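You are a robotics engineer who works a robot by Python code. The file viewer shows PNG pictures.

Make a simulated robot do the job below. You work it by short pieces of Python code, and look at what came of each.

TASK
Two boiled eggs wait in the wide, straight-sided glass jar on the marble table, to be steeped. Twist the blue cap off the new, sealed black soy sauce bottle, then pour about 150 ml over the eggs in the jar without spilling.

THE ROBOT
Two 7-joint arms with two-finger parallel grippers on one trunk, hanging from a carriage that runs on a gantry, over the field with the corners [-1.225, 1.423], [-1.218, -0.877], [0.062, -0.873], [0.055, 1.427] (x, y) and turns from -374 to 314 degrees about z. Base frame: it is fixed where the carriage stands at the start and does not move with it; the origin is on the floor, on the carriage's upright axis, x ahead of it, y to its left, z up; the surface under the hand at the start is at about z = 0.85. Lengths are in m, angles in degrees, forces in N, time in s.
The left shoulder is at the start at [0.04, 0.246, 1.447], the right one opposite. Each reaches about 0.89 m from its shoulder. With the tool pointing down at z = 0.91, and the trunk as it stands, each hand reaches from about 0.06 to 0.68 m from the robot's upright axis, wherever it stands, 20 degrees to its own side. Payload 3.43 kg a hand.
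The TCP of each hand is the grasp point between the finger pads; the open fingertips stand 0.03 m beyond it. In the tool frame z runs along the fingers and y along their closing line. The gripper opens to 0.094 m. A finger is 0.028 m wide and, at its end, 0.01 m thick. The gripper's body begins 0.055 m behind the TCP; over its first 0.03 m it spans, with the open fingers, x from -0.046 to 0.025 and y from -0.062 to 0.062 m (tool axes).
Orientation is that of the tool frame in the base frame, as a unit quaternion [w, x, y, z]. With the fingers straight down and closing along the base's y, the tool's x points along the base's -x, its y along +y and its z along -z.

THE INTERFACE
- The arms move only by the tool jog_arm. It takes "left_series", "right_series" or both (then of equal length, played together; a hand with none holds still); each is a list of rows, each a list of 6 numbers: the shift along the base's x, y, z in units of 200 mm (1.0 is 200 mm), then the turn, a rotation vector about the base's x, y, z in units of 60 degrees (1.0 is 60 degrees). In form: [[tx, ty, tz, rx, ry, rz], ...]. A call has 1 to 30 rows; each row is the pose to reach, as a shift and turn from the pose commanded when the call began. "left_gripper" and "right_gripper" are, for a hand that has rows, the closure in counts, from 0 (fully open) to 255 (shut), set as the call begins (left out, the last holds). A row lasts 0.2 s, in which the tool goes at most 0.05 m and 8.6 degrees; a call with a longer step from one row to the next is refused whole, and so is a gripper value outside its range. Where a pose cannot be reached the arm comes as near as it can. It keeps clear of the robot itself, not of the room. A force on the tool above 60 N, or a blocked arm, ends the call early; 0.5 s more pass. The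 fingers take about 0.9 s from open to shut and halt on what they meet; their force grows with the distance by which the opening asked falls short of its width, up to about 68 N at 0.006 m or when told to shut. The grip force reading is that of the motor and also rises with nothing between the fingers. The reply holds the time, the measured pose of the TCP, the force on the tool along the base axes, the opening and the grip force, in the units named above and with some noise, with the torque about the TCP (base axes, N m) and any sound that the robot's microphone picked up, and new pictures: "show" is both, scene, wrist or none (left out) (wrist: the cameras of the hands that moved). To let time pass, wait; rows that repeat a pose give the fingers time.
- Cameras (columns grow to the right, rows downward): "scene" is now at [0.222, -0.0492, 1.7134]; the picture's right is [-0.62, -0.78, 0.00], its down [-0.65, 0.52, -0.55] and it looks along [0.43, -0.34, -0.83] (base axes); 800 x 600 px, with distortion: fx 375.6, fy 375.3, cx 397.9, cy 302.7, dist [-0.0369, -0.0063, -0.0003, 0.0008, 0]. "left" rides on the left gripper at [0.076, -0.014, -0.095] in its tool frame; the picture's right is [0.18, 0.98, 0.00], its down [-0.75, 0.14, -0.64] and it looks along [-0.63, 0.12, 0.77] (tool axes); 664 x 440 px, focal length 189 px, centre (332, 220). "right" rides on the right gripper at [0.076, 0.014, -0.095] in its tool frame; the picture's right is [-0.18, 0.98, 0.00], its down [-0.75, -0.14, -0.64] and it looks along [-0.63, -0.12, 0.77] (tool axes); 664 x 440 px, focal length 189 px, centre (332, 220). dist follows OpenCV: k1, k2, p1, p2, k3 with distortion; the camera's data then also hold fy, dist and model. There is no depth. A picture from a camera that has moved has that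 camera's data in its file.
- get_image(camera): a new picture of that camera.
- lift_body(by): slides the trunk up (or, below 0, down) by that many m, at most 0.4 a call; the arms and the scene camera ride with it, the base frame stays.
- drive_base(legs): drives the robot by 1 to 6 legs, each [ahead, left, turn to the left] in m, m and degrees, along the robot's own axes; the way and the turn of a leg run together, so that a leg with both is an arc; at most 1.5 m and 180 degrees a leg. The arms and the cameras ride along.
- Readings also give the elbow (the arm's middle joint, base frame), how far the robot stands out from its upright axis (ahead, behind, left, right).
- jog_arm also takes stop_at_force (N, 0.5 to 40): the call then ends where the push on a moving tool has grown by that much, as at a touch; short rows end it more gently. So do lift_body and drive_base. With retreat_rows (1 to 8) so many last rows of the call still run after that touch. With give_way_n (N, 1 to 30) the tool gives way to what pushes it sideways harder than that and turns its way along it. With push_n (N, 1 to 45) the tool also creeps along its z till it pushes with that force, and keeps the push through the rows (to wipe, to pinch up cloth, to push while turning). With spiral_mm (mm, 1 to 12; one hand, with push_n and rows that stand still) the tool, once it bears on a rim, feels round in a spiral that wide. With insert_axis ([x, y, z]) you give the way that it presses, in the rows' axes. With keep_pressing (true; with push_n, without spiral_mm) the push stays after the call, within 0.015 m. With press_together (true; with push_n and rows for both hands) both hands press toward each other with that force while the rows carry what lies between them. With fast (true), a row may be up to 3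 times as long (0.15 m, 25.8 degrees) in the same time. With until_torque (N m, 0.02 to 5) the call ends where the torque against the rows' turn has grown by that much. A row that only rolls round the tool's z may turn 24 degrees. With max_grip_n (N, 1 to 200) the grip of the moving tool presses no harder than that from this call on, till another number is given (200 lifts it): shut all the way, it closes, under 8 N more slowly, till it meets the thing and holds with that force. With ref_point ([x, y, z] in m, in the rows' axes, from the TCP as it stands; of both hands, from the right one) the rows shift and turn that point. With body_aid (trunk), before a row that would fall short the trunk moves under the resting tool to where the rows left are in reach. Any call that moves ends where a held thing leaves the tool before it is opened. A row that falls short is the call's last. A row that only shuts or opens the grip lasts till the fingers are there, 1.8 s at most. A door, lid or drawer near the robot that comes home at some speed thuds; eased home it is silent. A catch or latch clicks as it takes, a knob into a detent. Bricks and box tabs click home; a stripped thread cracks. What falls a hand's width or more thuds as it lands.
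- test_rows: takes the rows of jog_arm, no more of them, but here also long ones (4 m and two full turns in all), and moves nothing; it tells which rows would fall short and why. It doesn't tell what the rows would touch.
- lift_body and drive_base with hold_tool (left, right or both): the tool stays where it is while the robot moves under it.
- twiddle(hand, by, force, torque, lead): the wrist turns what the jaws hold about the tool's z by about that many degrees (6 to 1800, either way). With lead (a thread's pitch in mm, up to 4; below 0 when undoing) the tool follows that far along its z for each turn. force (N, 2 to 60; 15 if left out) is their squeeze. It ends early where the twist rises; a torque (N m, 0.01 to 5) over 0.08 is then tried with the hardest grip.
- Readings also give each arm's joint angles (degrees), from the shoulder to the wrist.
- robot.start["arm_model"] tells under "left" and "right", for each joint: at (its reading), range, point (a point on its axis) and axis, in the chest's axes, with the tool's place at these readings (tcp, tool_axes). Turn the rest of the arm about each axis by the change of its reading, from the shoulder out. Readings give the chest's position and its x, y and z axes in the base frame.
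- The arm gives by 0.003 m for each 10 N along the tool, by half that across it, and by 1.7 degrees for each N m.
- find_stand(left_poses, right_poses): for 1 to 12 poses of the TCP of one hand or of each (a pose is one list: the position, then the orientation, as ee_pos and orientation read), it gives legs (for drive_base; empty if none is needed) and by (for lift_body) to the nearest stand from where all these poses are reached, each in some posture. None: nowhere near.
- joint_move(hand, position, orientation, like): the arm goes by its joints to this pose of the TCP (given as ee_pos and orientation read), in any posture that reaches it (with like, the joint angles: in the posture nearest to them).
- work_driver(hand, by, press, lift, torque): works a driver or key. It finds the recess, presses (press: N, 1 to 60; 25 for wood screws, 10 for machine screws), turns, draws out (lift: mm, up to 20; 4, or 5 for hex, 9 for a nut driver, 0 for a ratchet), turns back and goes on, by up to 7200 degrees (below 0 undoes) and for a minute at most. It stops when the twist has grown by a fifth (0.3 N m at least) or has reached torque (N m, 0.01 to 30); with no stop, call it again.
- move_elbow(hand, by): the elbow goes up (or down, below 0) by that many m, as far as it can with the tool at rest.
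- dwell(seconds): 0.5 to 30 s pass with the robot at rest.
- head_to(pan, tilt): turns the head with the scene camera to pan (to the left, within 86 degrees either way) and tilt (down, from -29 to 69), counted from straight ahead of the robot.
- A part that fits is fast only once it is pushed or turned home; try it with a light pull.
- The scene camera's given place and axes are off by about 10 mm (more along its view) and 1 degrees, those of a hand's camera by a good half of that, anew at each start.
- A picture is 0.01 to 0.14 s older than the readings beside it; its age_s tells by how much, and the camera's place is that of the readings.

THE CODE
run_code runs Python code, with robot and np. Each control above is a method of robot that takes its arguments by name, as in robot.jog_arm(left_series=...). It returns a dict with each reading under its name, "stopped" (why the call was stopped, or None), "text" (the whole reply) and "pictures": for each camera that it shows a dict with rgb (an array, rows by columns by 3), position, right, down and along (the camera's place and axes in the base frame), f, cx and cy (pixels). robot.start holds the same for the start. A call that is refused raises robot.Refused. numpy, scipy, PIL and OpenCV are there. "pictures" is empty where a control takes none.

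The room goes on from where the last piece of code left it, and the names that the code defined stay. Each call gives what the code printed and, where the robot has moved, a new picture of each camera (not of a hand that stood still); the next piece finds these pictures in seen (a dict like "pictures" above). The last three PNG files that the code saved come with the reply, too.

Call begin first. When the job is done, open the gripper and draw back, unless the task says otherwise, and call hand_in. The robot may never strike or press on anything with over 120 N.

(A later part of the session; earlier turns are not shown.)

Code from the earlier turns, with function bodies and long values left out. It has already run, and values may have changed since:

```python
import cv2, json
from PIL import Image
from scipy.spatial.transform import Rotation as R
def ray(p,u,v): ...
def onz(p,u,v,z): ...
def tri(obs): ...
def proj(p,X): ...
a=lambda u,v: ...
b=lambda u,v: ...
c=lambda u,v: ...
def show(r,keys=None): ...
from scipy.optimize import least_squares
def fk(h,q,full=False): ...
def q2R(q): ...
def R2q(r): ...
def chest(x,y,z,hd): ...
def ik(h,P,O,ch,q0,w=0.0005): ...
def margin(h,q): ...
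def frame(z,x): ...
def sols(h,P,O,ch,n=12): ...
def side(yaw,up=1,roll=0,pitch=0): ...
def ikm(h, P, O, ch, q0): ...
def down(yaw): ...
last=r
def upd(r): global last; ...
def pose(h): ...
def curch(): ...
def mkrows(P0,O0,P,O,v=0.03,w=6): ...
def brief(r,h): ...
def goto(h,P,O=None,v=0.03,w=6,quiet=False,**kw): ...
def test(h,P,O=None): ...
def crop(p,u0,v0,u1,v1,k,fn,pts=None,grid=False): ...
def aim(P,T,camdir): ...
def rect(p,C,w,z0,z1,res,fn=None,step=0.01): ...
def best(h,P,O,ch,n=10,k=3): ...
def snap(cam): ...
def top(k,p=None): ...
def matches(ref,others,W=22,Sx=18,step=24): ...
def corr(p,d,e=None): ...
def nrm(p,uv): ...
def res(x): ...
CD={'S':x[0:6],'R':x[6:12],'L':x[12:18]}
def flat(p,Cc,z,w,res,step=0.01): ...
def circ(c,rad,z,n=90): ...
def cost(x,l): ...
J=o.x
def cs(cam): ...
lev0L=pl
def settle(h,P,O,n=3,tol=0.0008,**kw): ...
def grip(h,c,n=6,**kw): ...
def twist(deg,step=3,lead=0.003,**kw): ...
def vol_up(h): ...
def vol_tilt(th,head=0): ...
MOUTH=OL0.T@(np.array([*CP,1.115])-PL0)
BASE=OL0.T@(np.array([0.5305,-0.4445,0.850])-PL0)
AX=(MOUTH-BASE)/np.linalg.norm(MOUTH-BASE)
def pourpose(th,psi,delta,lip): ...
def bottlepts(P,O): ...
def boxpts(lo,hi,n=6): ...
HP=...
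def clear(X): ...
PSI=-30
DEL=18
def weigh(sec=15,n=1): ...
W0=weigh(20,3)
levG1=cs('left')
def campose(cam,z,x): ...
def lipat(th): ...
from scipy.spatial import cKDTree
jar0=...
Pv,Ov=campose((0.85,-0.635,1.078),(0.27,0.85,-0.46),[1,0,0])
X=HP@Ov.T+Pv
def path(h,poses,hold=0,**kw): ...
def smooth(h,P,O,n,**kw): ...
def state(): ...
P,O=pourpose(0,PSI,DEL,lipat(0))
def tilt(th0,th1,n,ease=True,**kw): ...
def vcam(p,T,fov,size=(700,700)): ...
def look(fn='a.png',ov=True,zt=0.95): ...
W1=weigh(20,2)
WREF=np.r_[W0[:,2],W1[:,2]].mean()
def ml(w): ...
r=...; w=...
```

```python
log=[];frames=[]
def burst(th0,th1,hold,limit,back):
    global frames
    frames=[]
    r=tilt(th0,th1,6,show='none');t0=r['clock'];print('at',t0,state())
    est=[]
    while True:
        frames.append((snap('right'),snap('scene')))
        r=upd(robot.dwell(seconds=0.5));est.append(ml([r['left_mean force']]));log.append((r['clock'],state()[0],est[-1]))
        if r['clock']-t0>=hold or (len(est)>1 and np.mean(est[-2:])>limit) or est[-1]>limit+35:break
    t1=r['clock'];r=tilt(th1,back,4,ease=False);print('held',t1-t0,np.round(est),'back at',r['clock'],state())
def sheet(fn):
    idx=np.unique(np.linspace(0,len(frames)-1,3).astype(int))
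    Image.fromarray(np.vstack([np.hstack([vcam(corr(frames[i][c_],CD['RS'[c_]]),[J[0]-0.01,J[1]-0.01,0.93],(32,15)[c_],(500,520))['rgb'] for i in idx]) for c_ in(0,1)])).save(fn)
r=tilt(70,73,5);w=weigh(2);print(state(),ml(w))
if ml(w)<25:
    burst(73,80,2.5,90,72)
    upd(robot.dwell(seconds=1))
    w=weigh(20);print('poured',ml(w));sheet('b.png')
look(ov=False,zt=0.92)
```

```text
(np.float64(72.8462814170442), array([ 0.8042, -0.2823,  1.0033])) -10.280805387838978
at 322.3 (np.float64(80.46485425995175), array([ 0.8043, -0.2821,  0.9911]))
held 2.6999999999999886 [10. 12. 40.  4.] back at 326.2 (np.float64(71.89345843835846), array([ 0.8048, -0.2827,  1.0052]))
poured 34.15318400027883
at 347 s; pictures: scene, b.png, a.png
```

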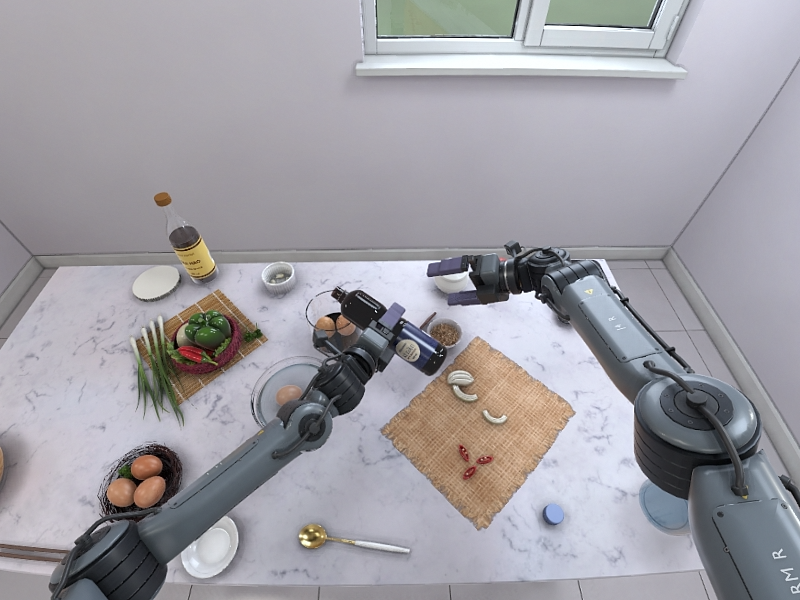

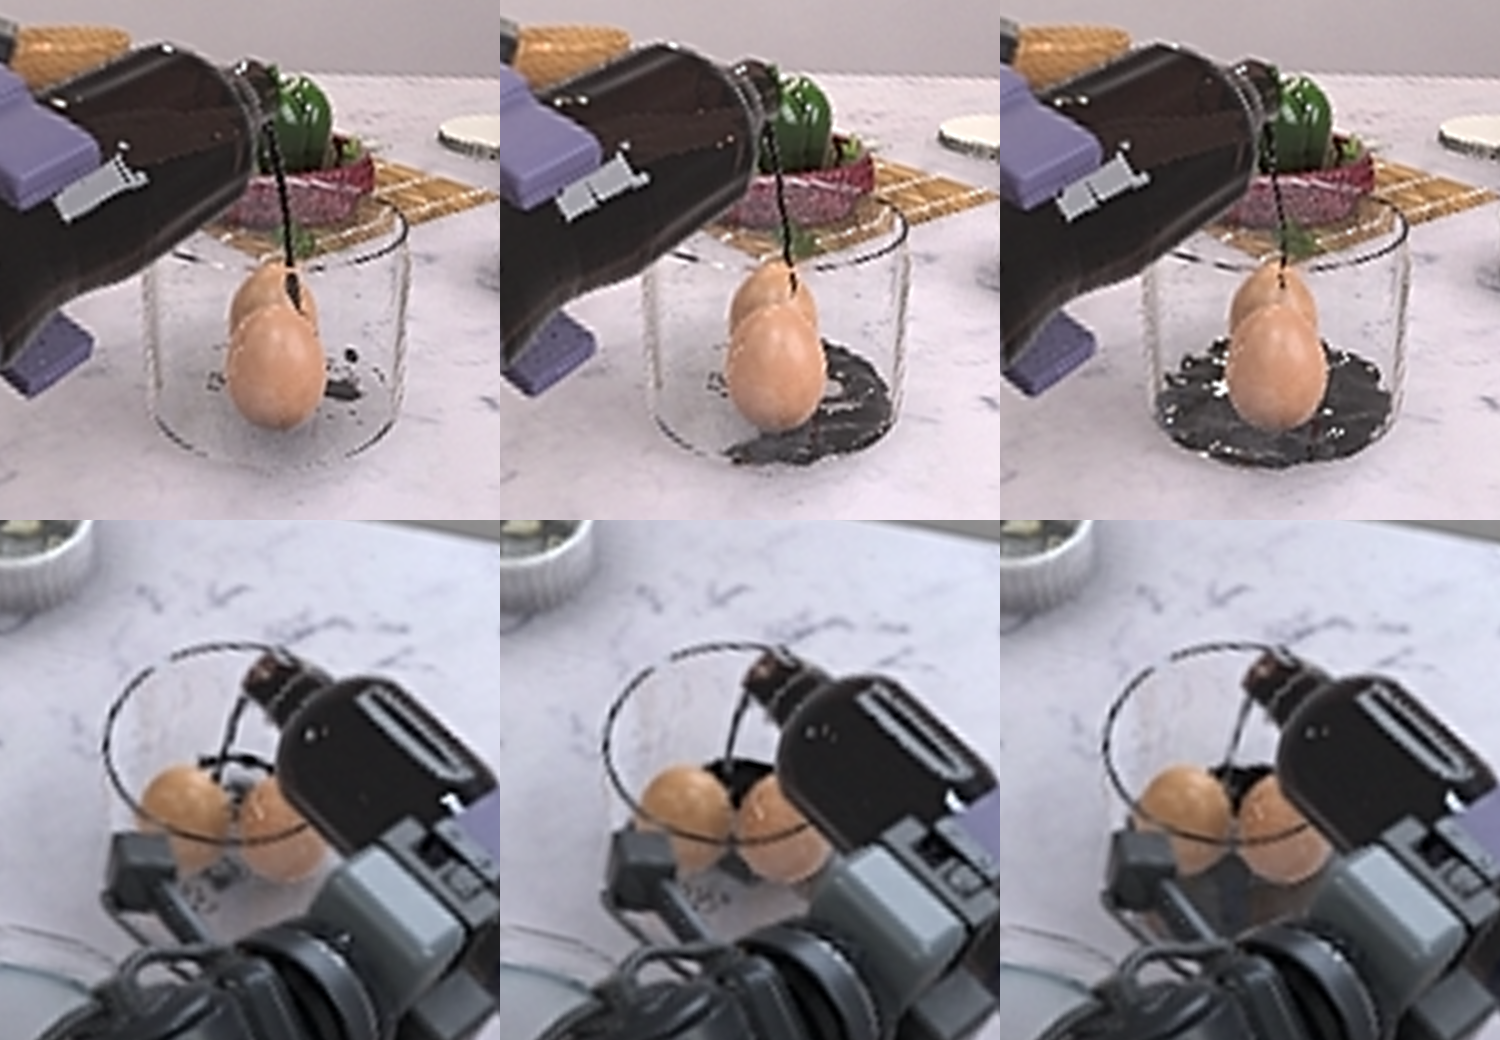

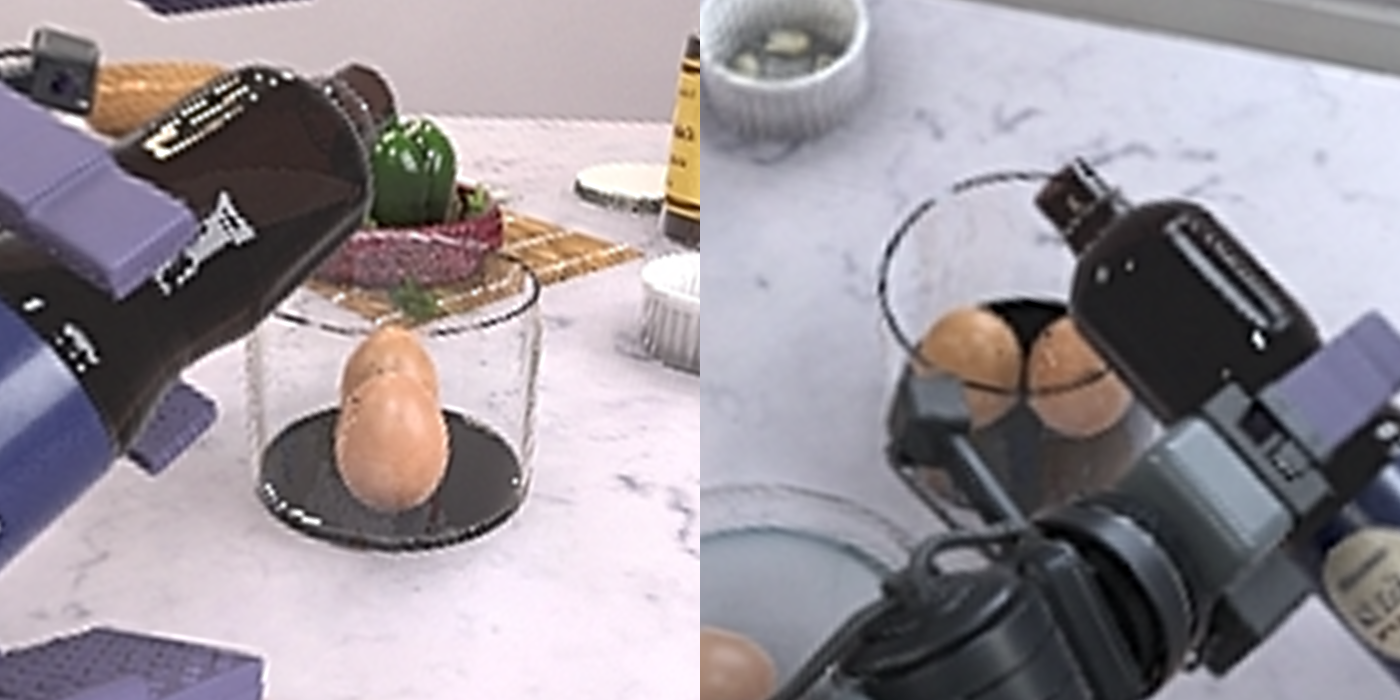

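```python
burst(72,82.3,5.5,115,74)
upd(robot.dwell(seconds=1))
w=weigh(20,2);print('poured',ml(w),w);sheet('b.png')
look(ov=False,zt=0.92)
```

```text
at 348.6 (np.float64(82.14740046574147), array([ 0.8058, -0.281 ,  0.9901]))
held 5.5 [49. 37. 78. 52. 79. 70. 73. 99.] back at 355.3 (np.float64(74.19183243678884), array([ 0.8049, -0.2824,  0.9999]))
poured 74.23089991897335 [[ 0.01 -0.04 -7.  ]
 [ 0.03  0.01 -6.98]]
at 396 s; pictures: scene, b.png, a.png
```

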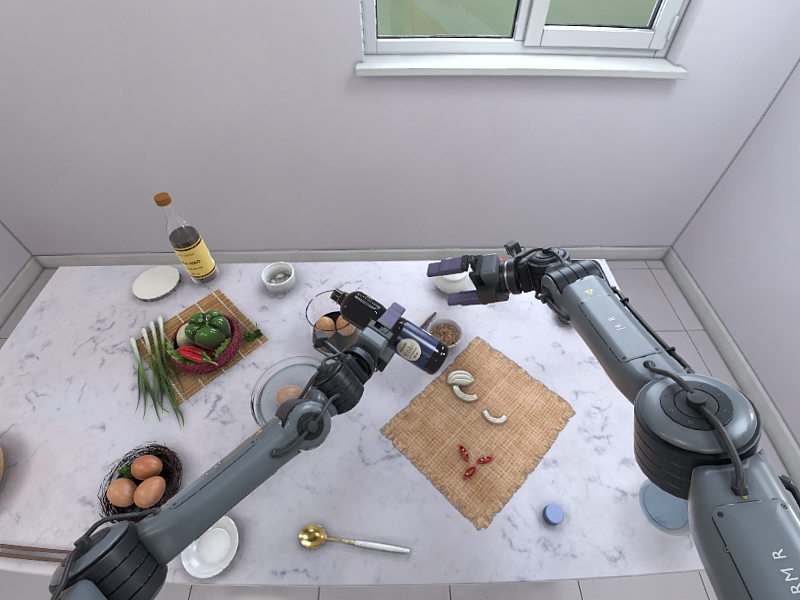

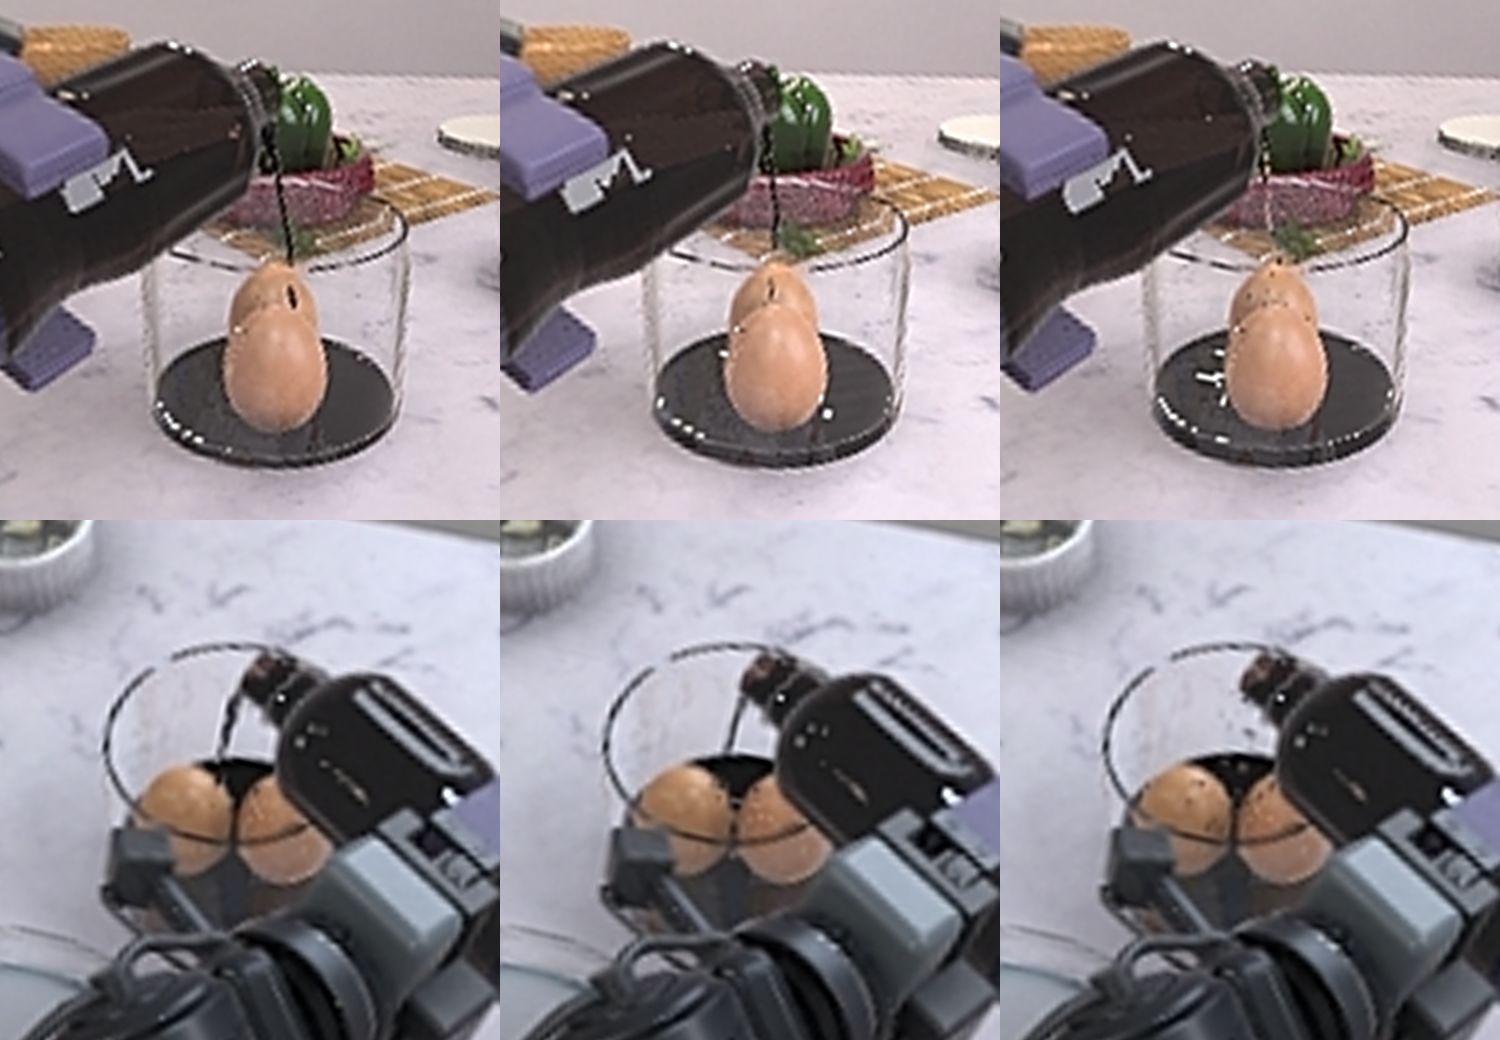

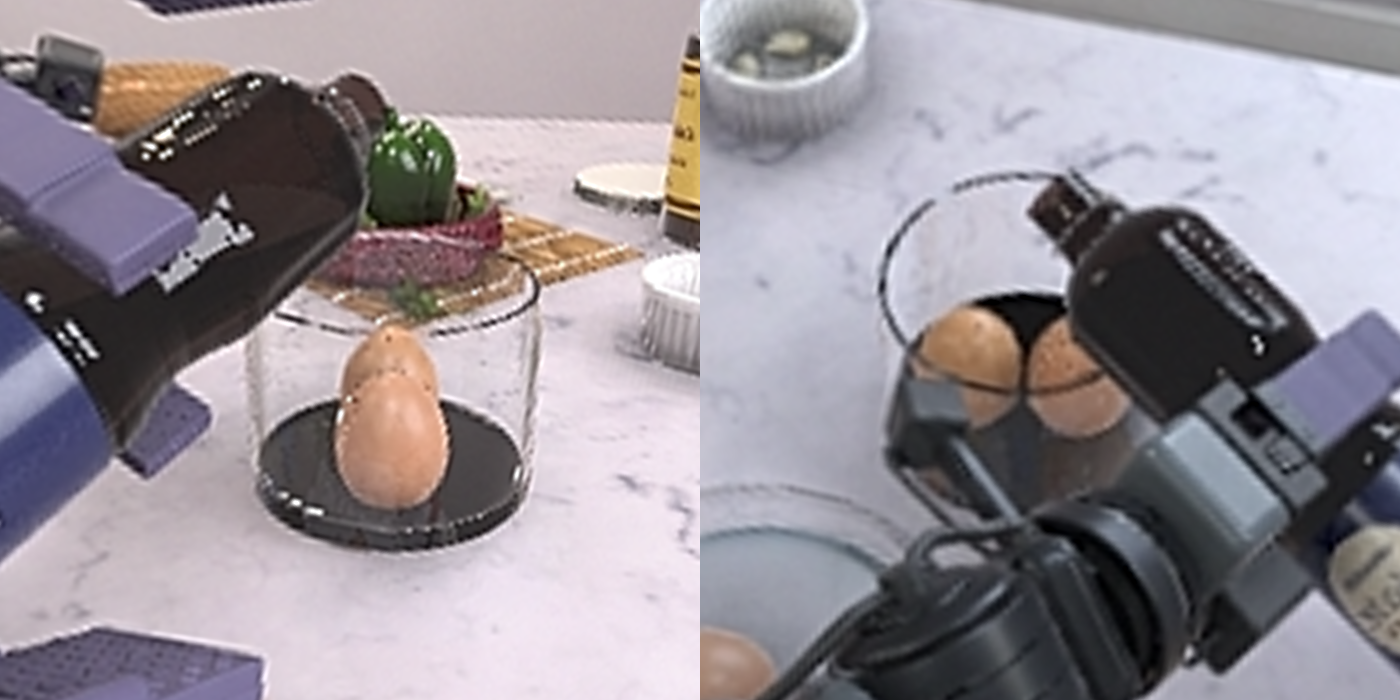

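```python
burst(74,84.8,4.0,140,77)
upd(robot.dwell(seconds=1))
w=weigh(20,2);print('poured',ml(w),w);sheet('b.png')
look(ov=False,zt=0.92)
```

```text
at 397.8 (np.float64(84.63219840248935), array([ 0.8042, -0.2822,  0.9892]))
held 4.099999999999966 [ 85. 110. 122.  99. 108.  90.] back at 403.2 (np.float64(77.13153841645052), array([ 0.8062, -0.2821,  0.993 ]))
poured 130.86245502147648 [[ 0.03  0.01 -6.4 ]
 [-0.01  0.05 -6.28]]
at 444 s; pictures: scene, b.png, a.png
```

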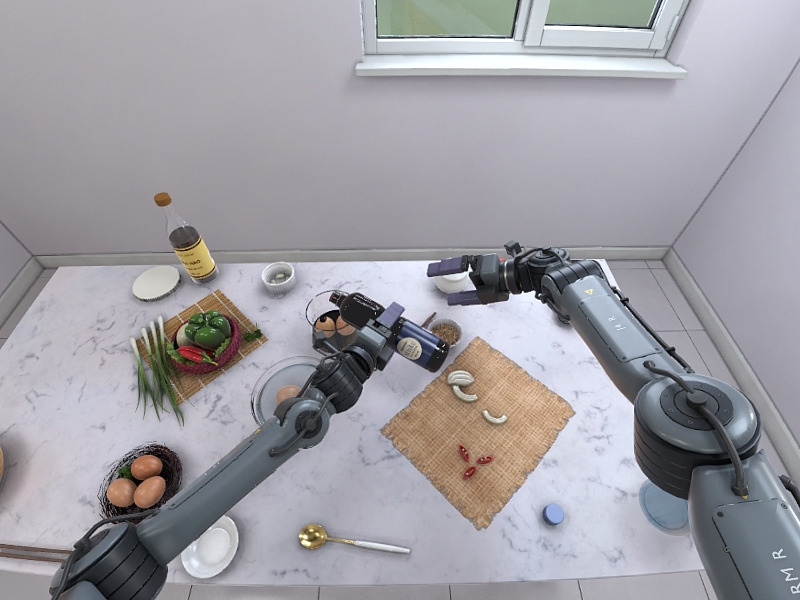

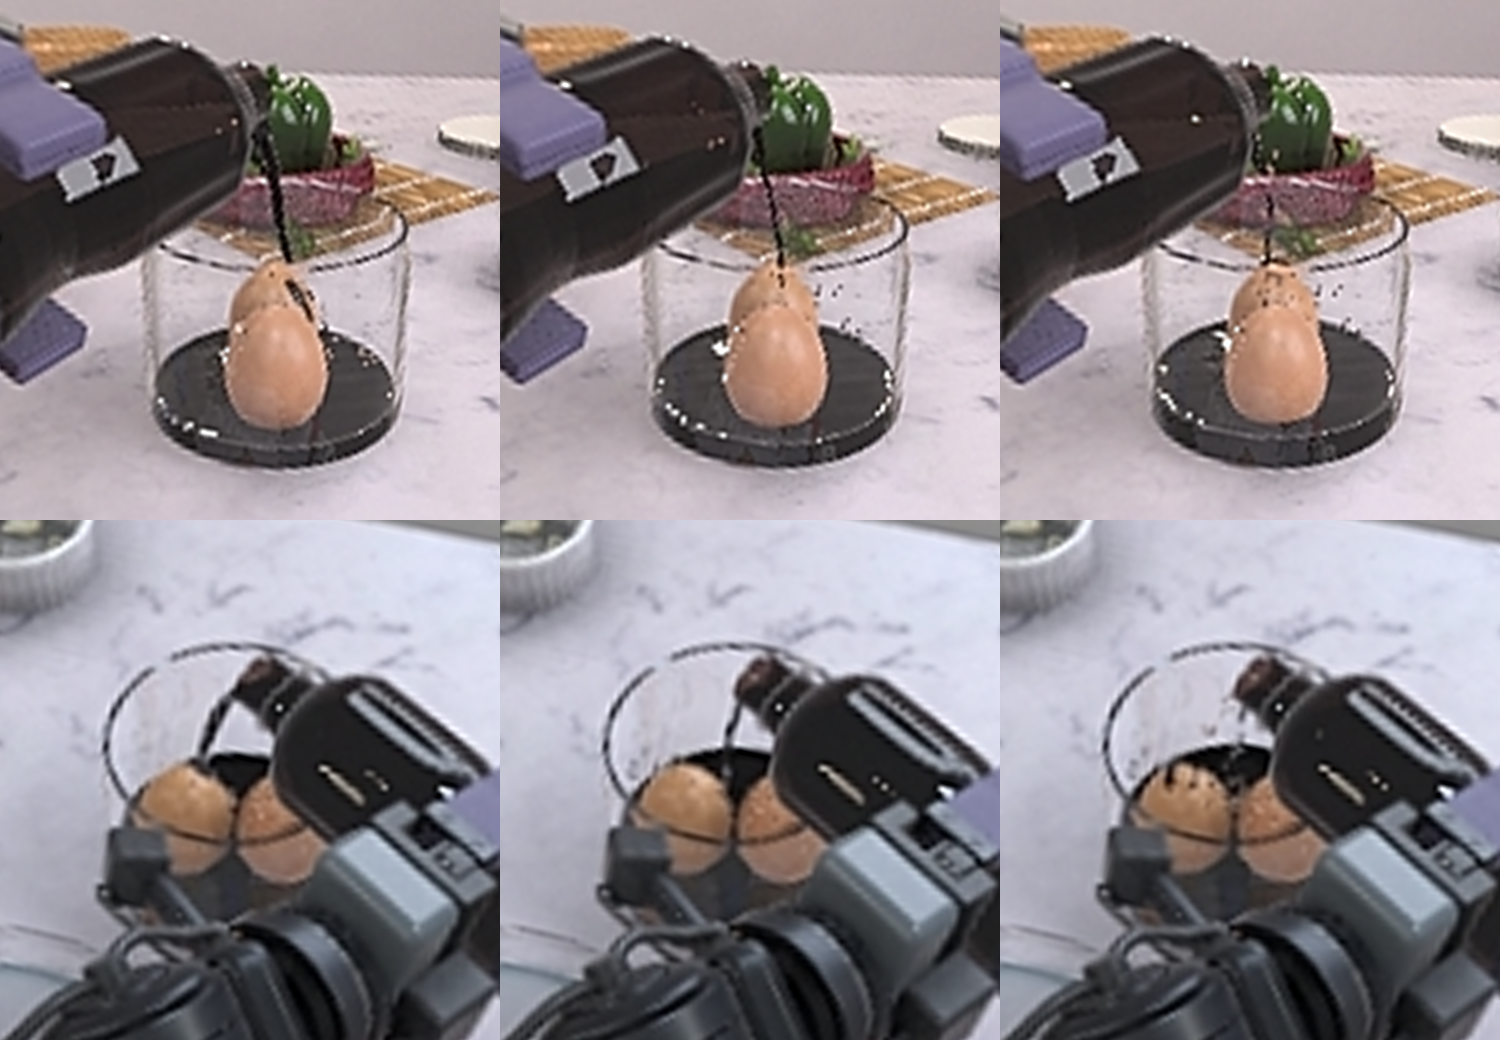

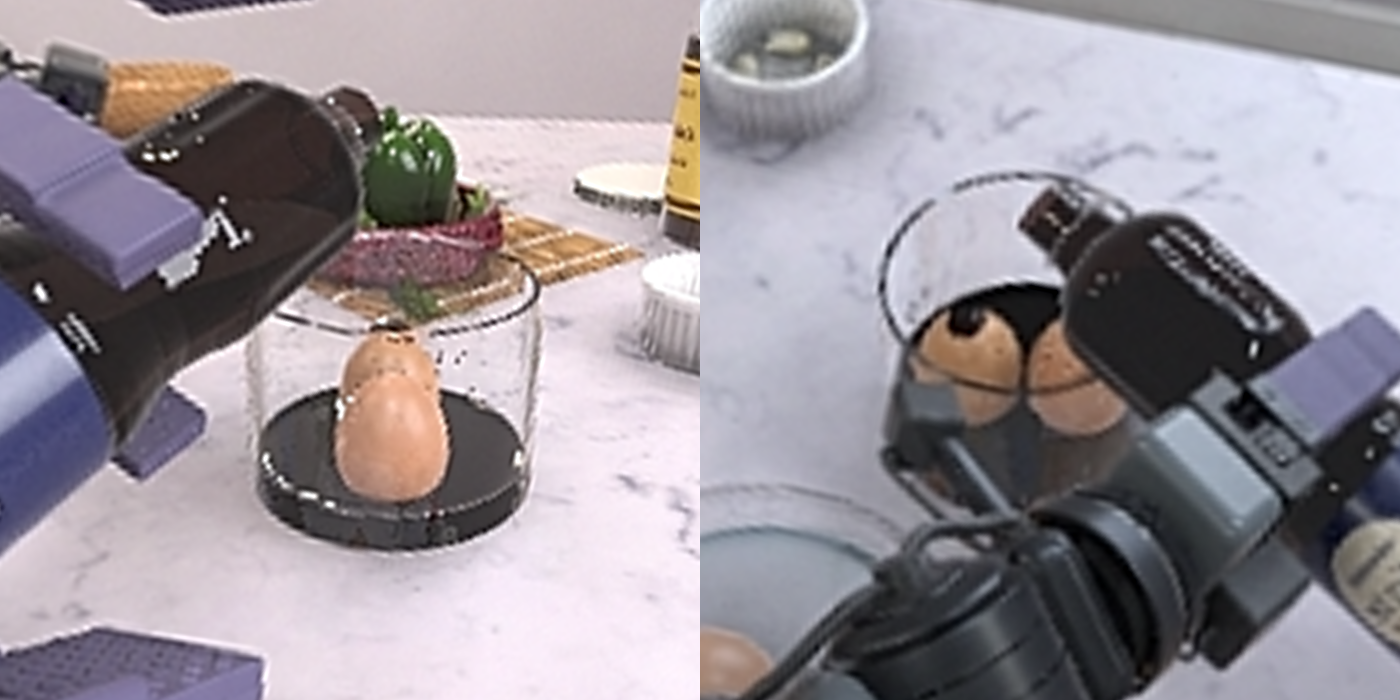

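```python
r=tilt(77,55,10);upd(robot.dwell(seconds=1.5))
r=tilt(55,0,26);upd(robot.dwell(seconds=3))
W2=weigh(25,2);print(W2,ml(W2))
levG2=cs('left');jar1=cs('right')
a_=levG1['rgb'][0:260,270:480];b_=levG2['rgb'][0:260,270:480]
g=lambda im:np.clip((im/255.)**0.6*255*1.3,0,255).astype(np.uint8)
Image.fromarray(g(np.hstack([a_,b_]))).resize((1680,1040),Image.BICUBIC).save('a.png')
Image.fromarray(rect(jar1,J,0.07,0.82,0.92,0.00012,step=0.005)).save('b.png')
```

```text
[[ 0.04  0.04 -6.27]
 [ 0.04  0.   -6.4 ]] 131.29808236841882
at 507 s; pictures: scene, left, a.png, b.png
```

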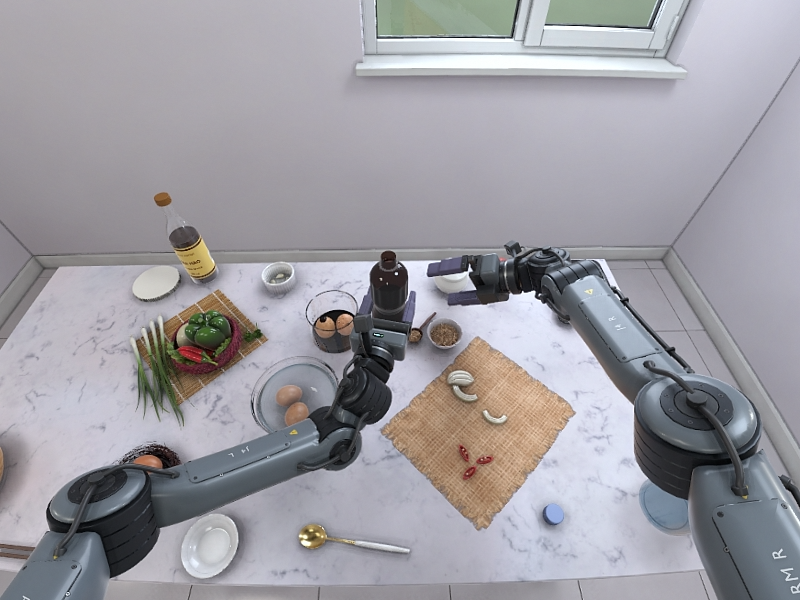

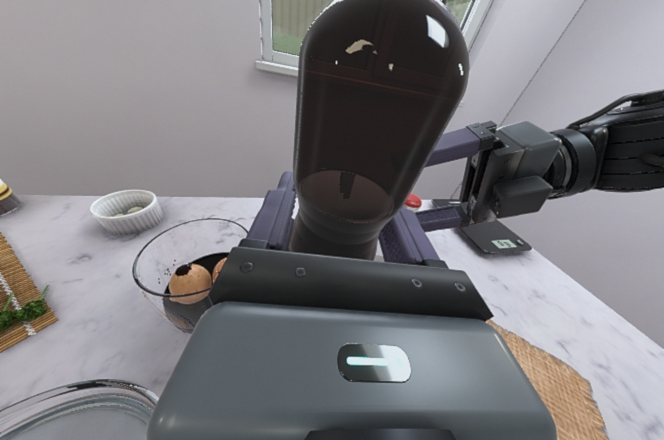

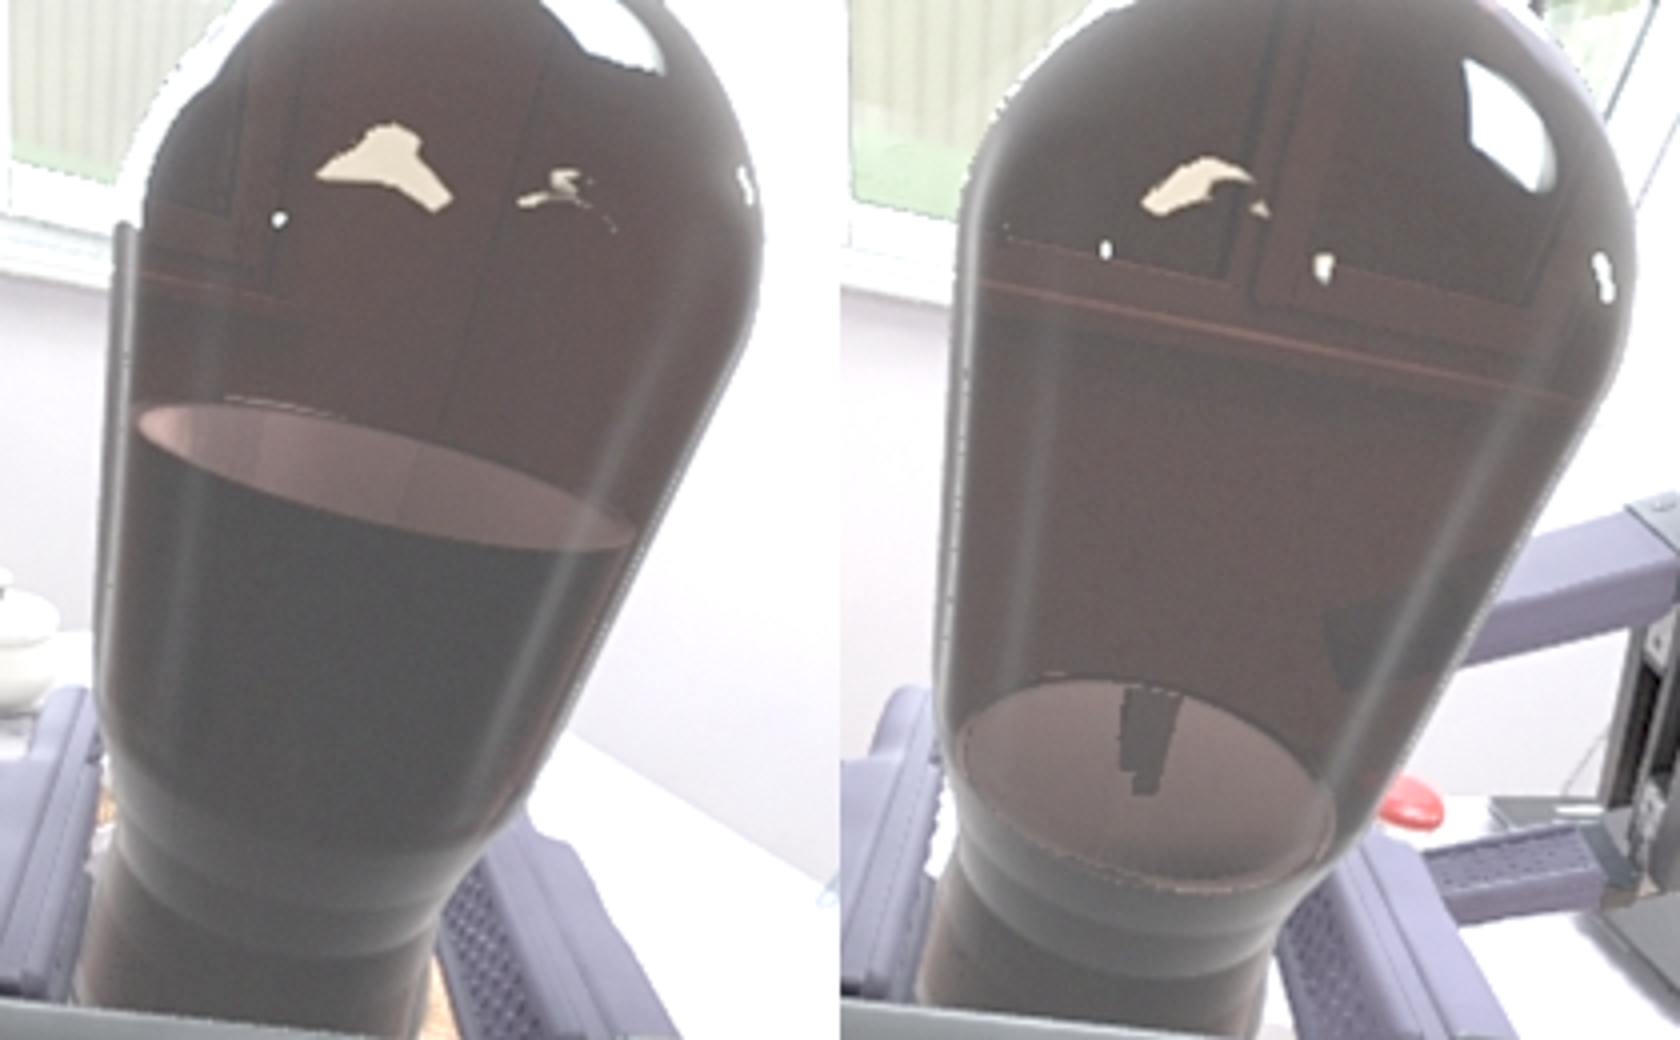

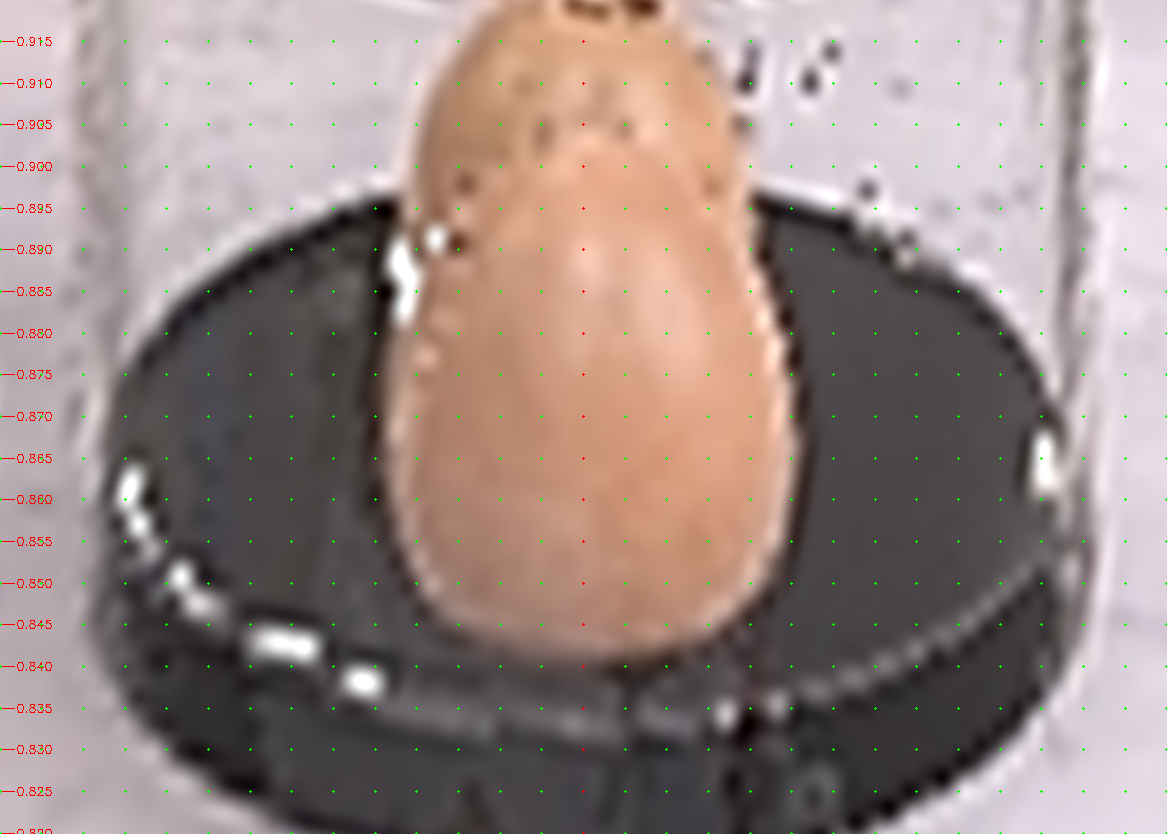

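```python
def fitlevel(p,pts,ctr=None,rad=None):
    rays=[ray(p,*uv) for uv in pts]
    def circ_at(z):
        X=np.array([o+d*(z-o[2])/d[2] for o,d in rays])[:,:2]
        o=least_squares(lambda c:np.linalg.norm(X-c[:2],axis=1)-c[2],[*X.mean(0),0.03]);return o.x,np.abs(o.fun).mean()
    zs=np.linspace(p['position'][2]-0.12,p['position'][2]-0.002,600);best_=None
    for z in zs:
        c,e=circ_at(z);d=np.linalg.norm(c[:2]-p['position'][:2])
        k=abs(d-ctr)
        if best_ is None or k<best_[0]:best_=(k,z-p['position'][2],c[2],e)
    return np.array(best_)
p1=[(270+(u+.5)/4-.5,(v+.5)/4-.5) for u,v in[(137,423),(250,405),(400,422),(550,475),(635,535),(560,548),(400,530),(250,487)]]
p2=[(270+(u-840+.5)/4-.5,(v+.5)/4-.5) for u,v in[(955,745),(1000,697),(1090,680),(1200,700),(1300,765),(1335,825),(1300,875),(1200,892),(1080,862),(990,810)]]
for D in(0.096,0.102):
    print(D,fitlevel(levG1,p1,D),fitlevel(levG2,p2,D))
# outer silhouette half angle at level 1
def horiz(p,u,v):
    o,d=ray(p,270+(u+.5)/4-.5,(v+.5)/4-.5);return np.degrees(np.arctan2(d[1],d[0]))
print('outer half angle',(horiz(levG1,106,420)-horiz(levG1,652,540))/2,'inner',(horiz(levG1,137,423)-horiz(levG1,635,535))/2)
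print(lev0L['position'])
crop(lev0L,300,185,370,255,12,'a.png')
Image.fromarray(np.hstack([rect(jar0,J,0.07,0.80,0.92,0.0002,step=0.005),rect(jar1,J,0.07,0.80,0.92,0.0002,step=0.005)])).save('b.png')
```

```text
0.096 [ 0.0005 -0.0144  0.0284  0.002 ] [ 0.     -0.0556  0.0269  0.0005]
0.102 [ 0.0001 -0.0154  0.0304  0.0021] [ 0.0001 -0.0591  0.0287  0.0005]
outer half angle 18.144130578825038 inner 16.61988436629599
[ 0.3674 -0.3086  1.0671]
at 507 s; pictures: a.png, b.png
```

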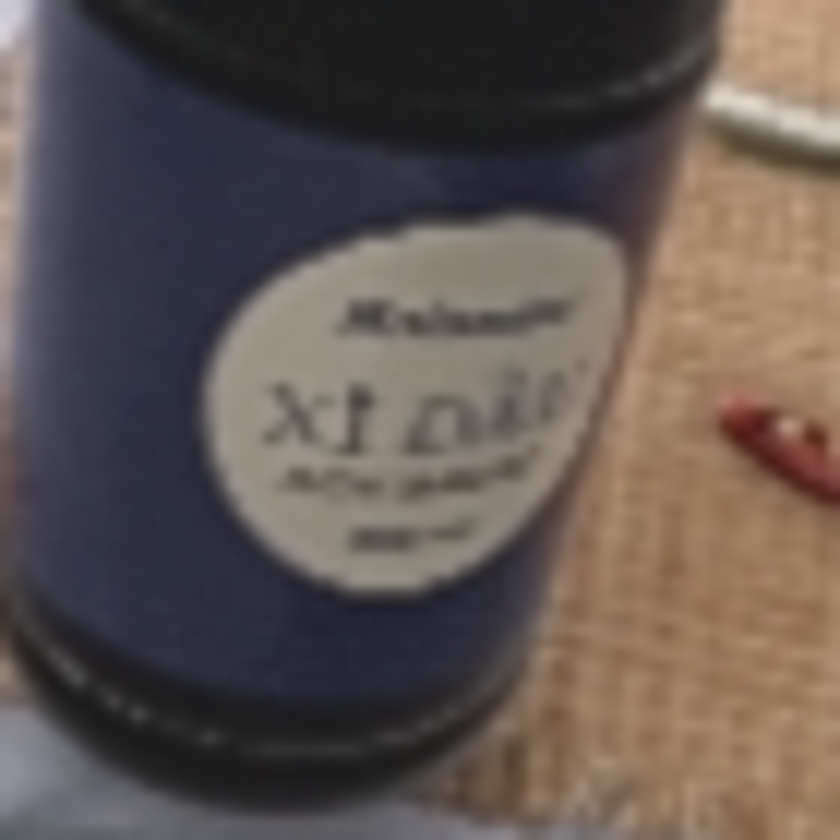

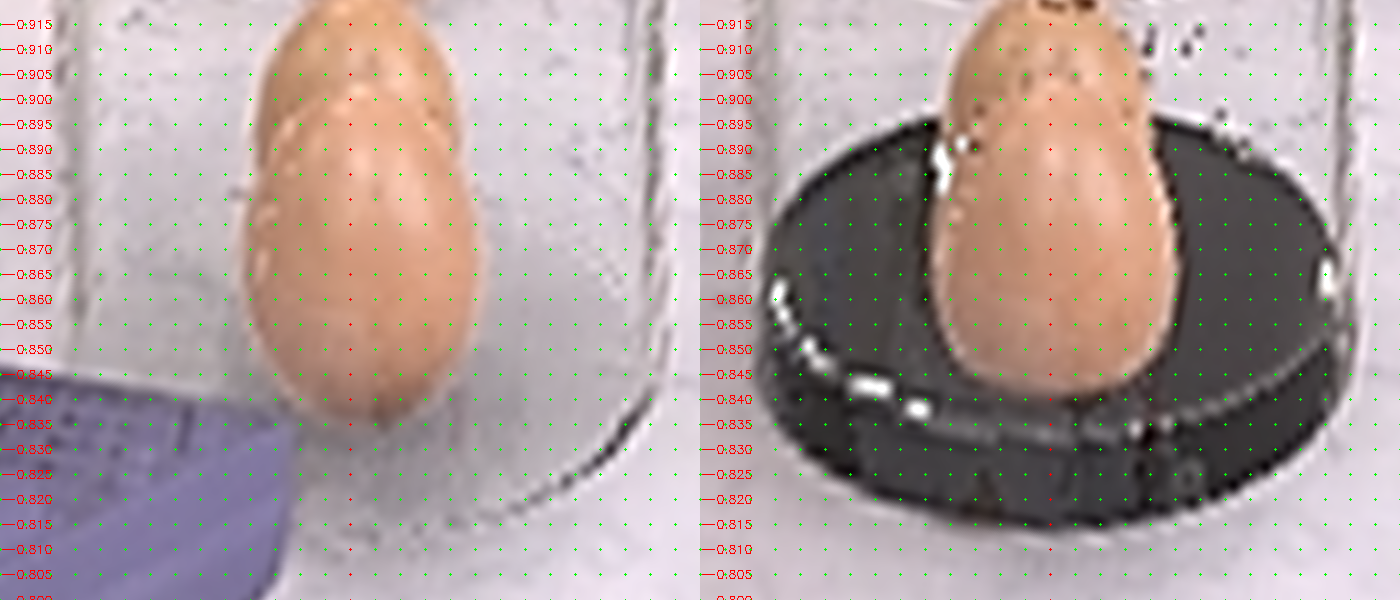

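```python
def sil(p,fn,T,fov):
    q=vcam(p,T,fov,(700,800));im=q['rgb'].copy();P,O=pose('left')
    e1=np.cross(AX,[0,0,1]);e1/=np.linalg.norm(e1);e2=np.cross(AX,e1);t=np.linspace(0,2*np.pi,36,endpoint=False)
    for c_,r_ in((MOUTH,0.0135),(BASE+AX*0.012,0.0355),(BASE+AX*0.097,0.0355),(BASE+AX*0.21,0.034)):
        for u,v in proj(q,(c_+r_*(np.cos(t)[:,None]*e1+np.sin(t)[:,None]*e2))@O.T+P):cv2.circle(im,(int(u),int(v)),1,(0,255,0),-1)
    return im,q
r=tilt(0,62,28);upd(robot.dwell(seconds=1));print(state())
P,O=pose('left')
iR,qR=sil(cs('right'),None,P+[0,0,0.0],70);iS,qS=sil(cs('scene'),None,P,22)
Image.fromarray(np.hstack([iR,iS])).save('b.png')
look()
```

```text
(np.float64(61.55932450694239), array([ 0.8048, -0.2833,  1.0422]))
at 513 s; pictures: scene, left, b.png, a.png
```

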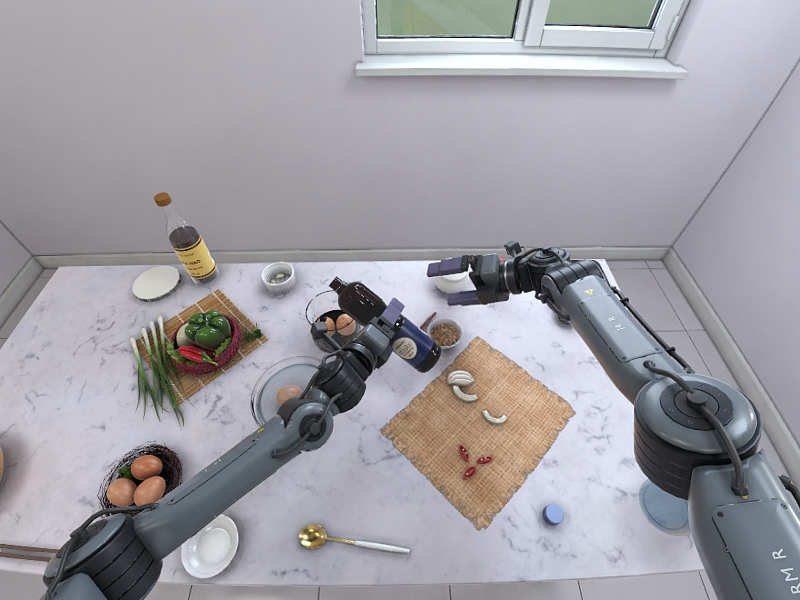

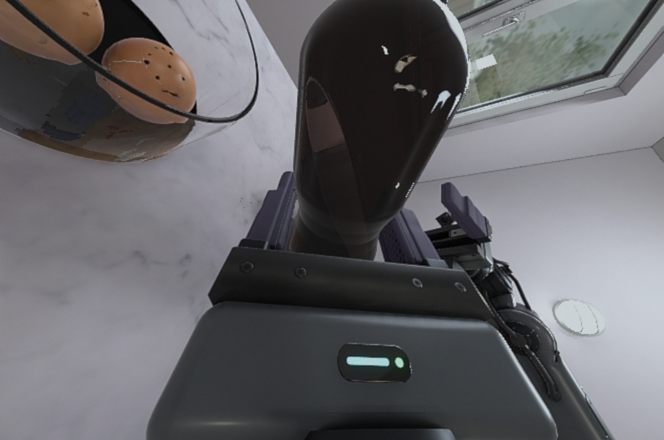

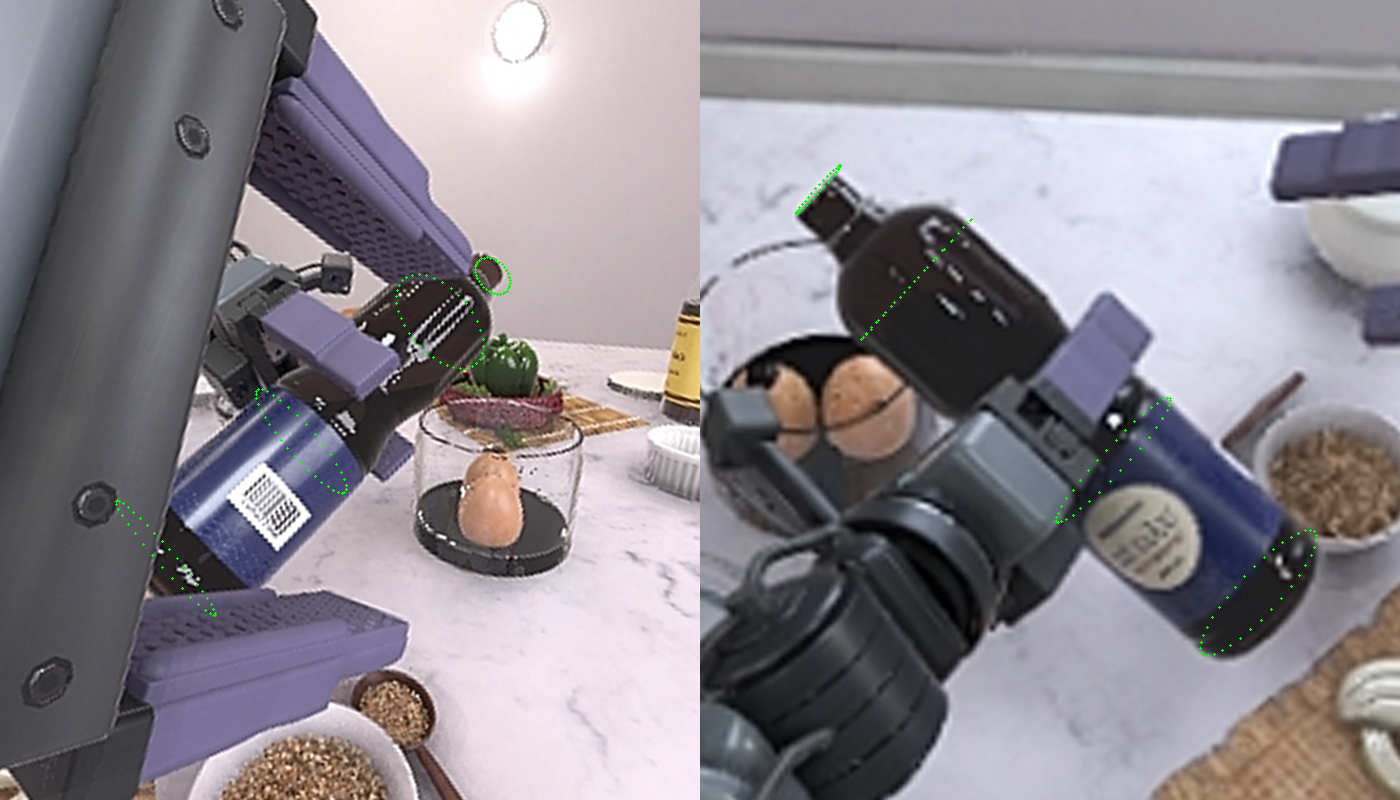

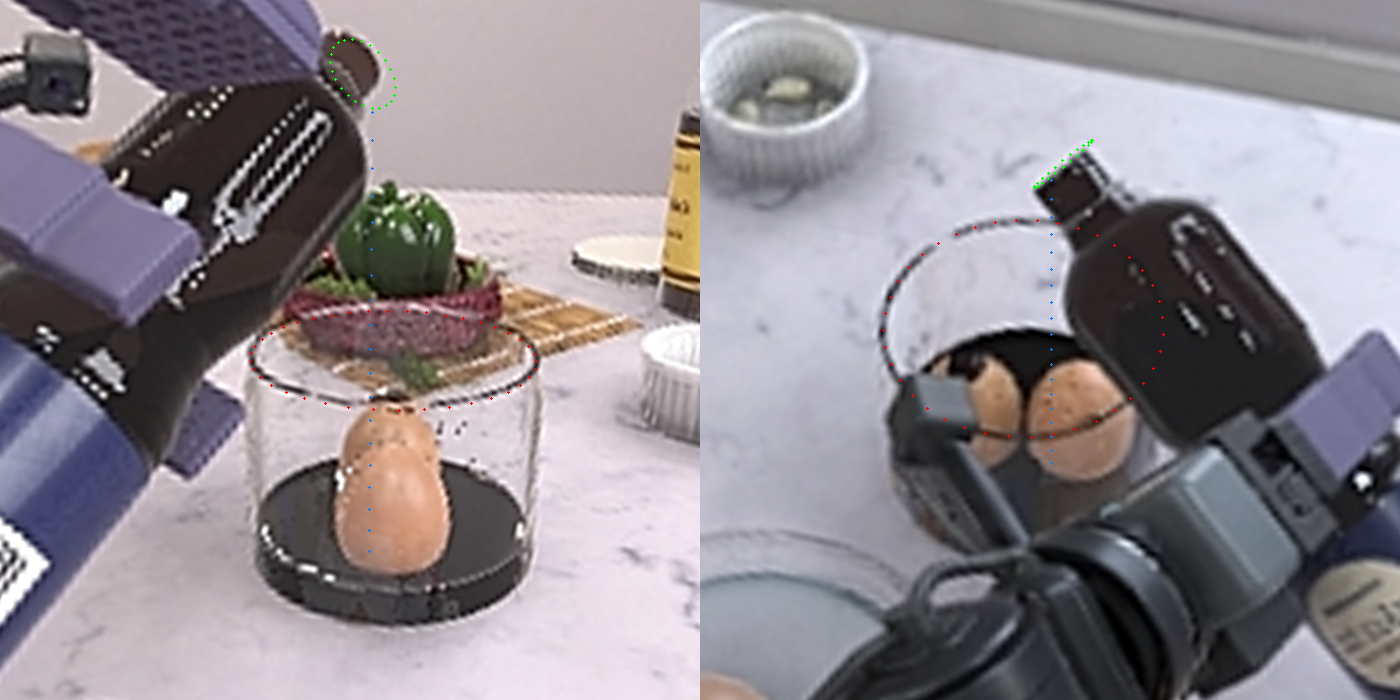

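```python
r=tilt(62,77,12);upd(robot.dwell(seconds=1.5))
burst(77,85.7,1.8,175,77)
upd(robot.dwell(seconds=1.5))
r=tilt(77,60,8);upd(robot.dwell(seconds=1))
w=weigh(20,3);print('poured',ml(w),w);sheet('b.png')
look(ov=False,zt=0.92)
```

```text
at 519.2 (np.float64(85.76136622866844), array([ 0.8038, -0.2808,  0.9873]))
held 2.0 [147. 178. 126.] back at 522.4 (np.float64(77.14368728123065), array([ 0.8032, -0.2814,  0.9935]))
poured 147.99713066787484 [[-0.06 -0.01 -6.24]
 [ 0.01 -0.01 -6.1 ]
 [-0.03  0.02 -6.09]]
at 587 s; pictures: scene, left, b.png, a.png
```

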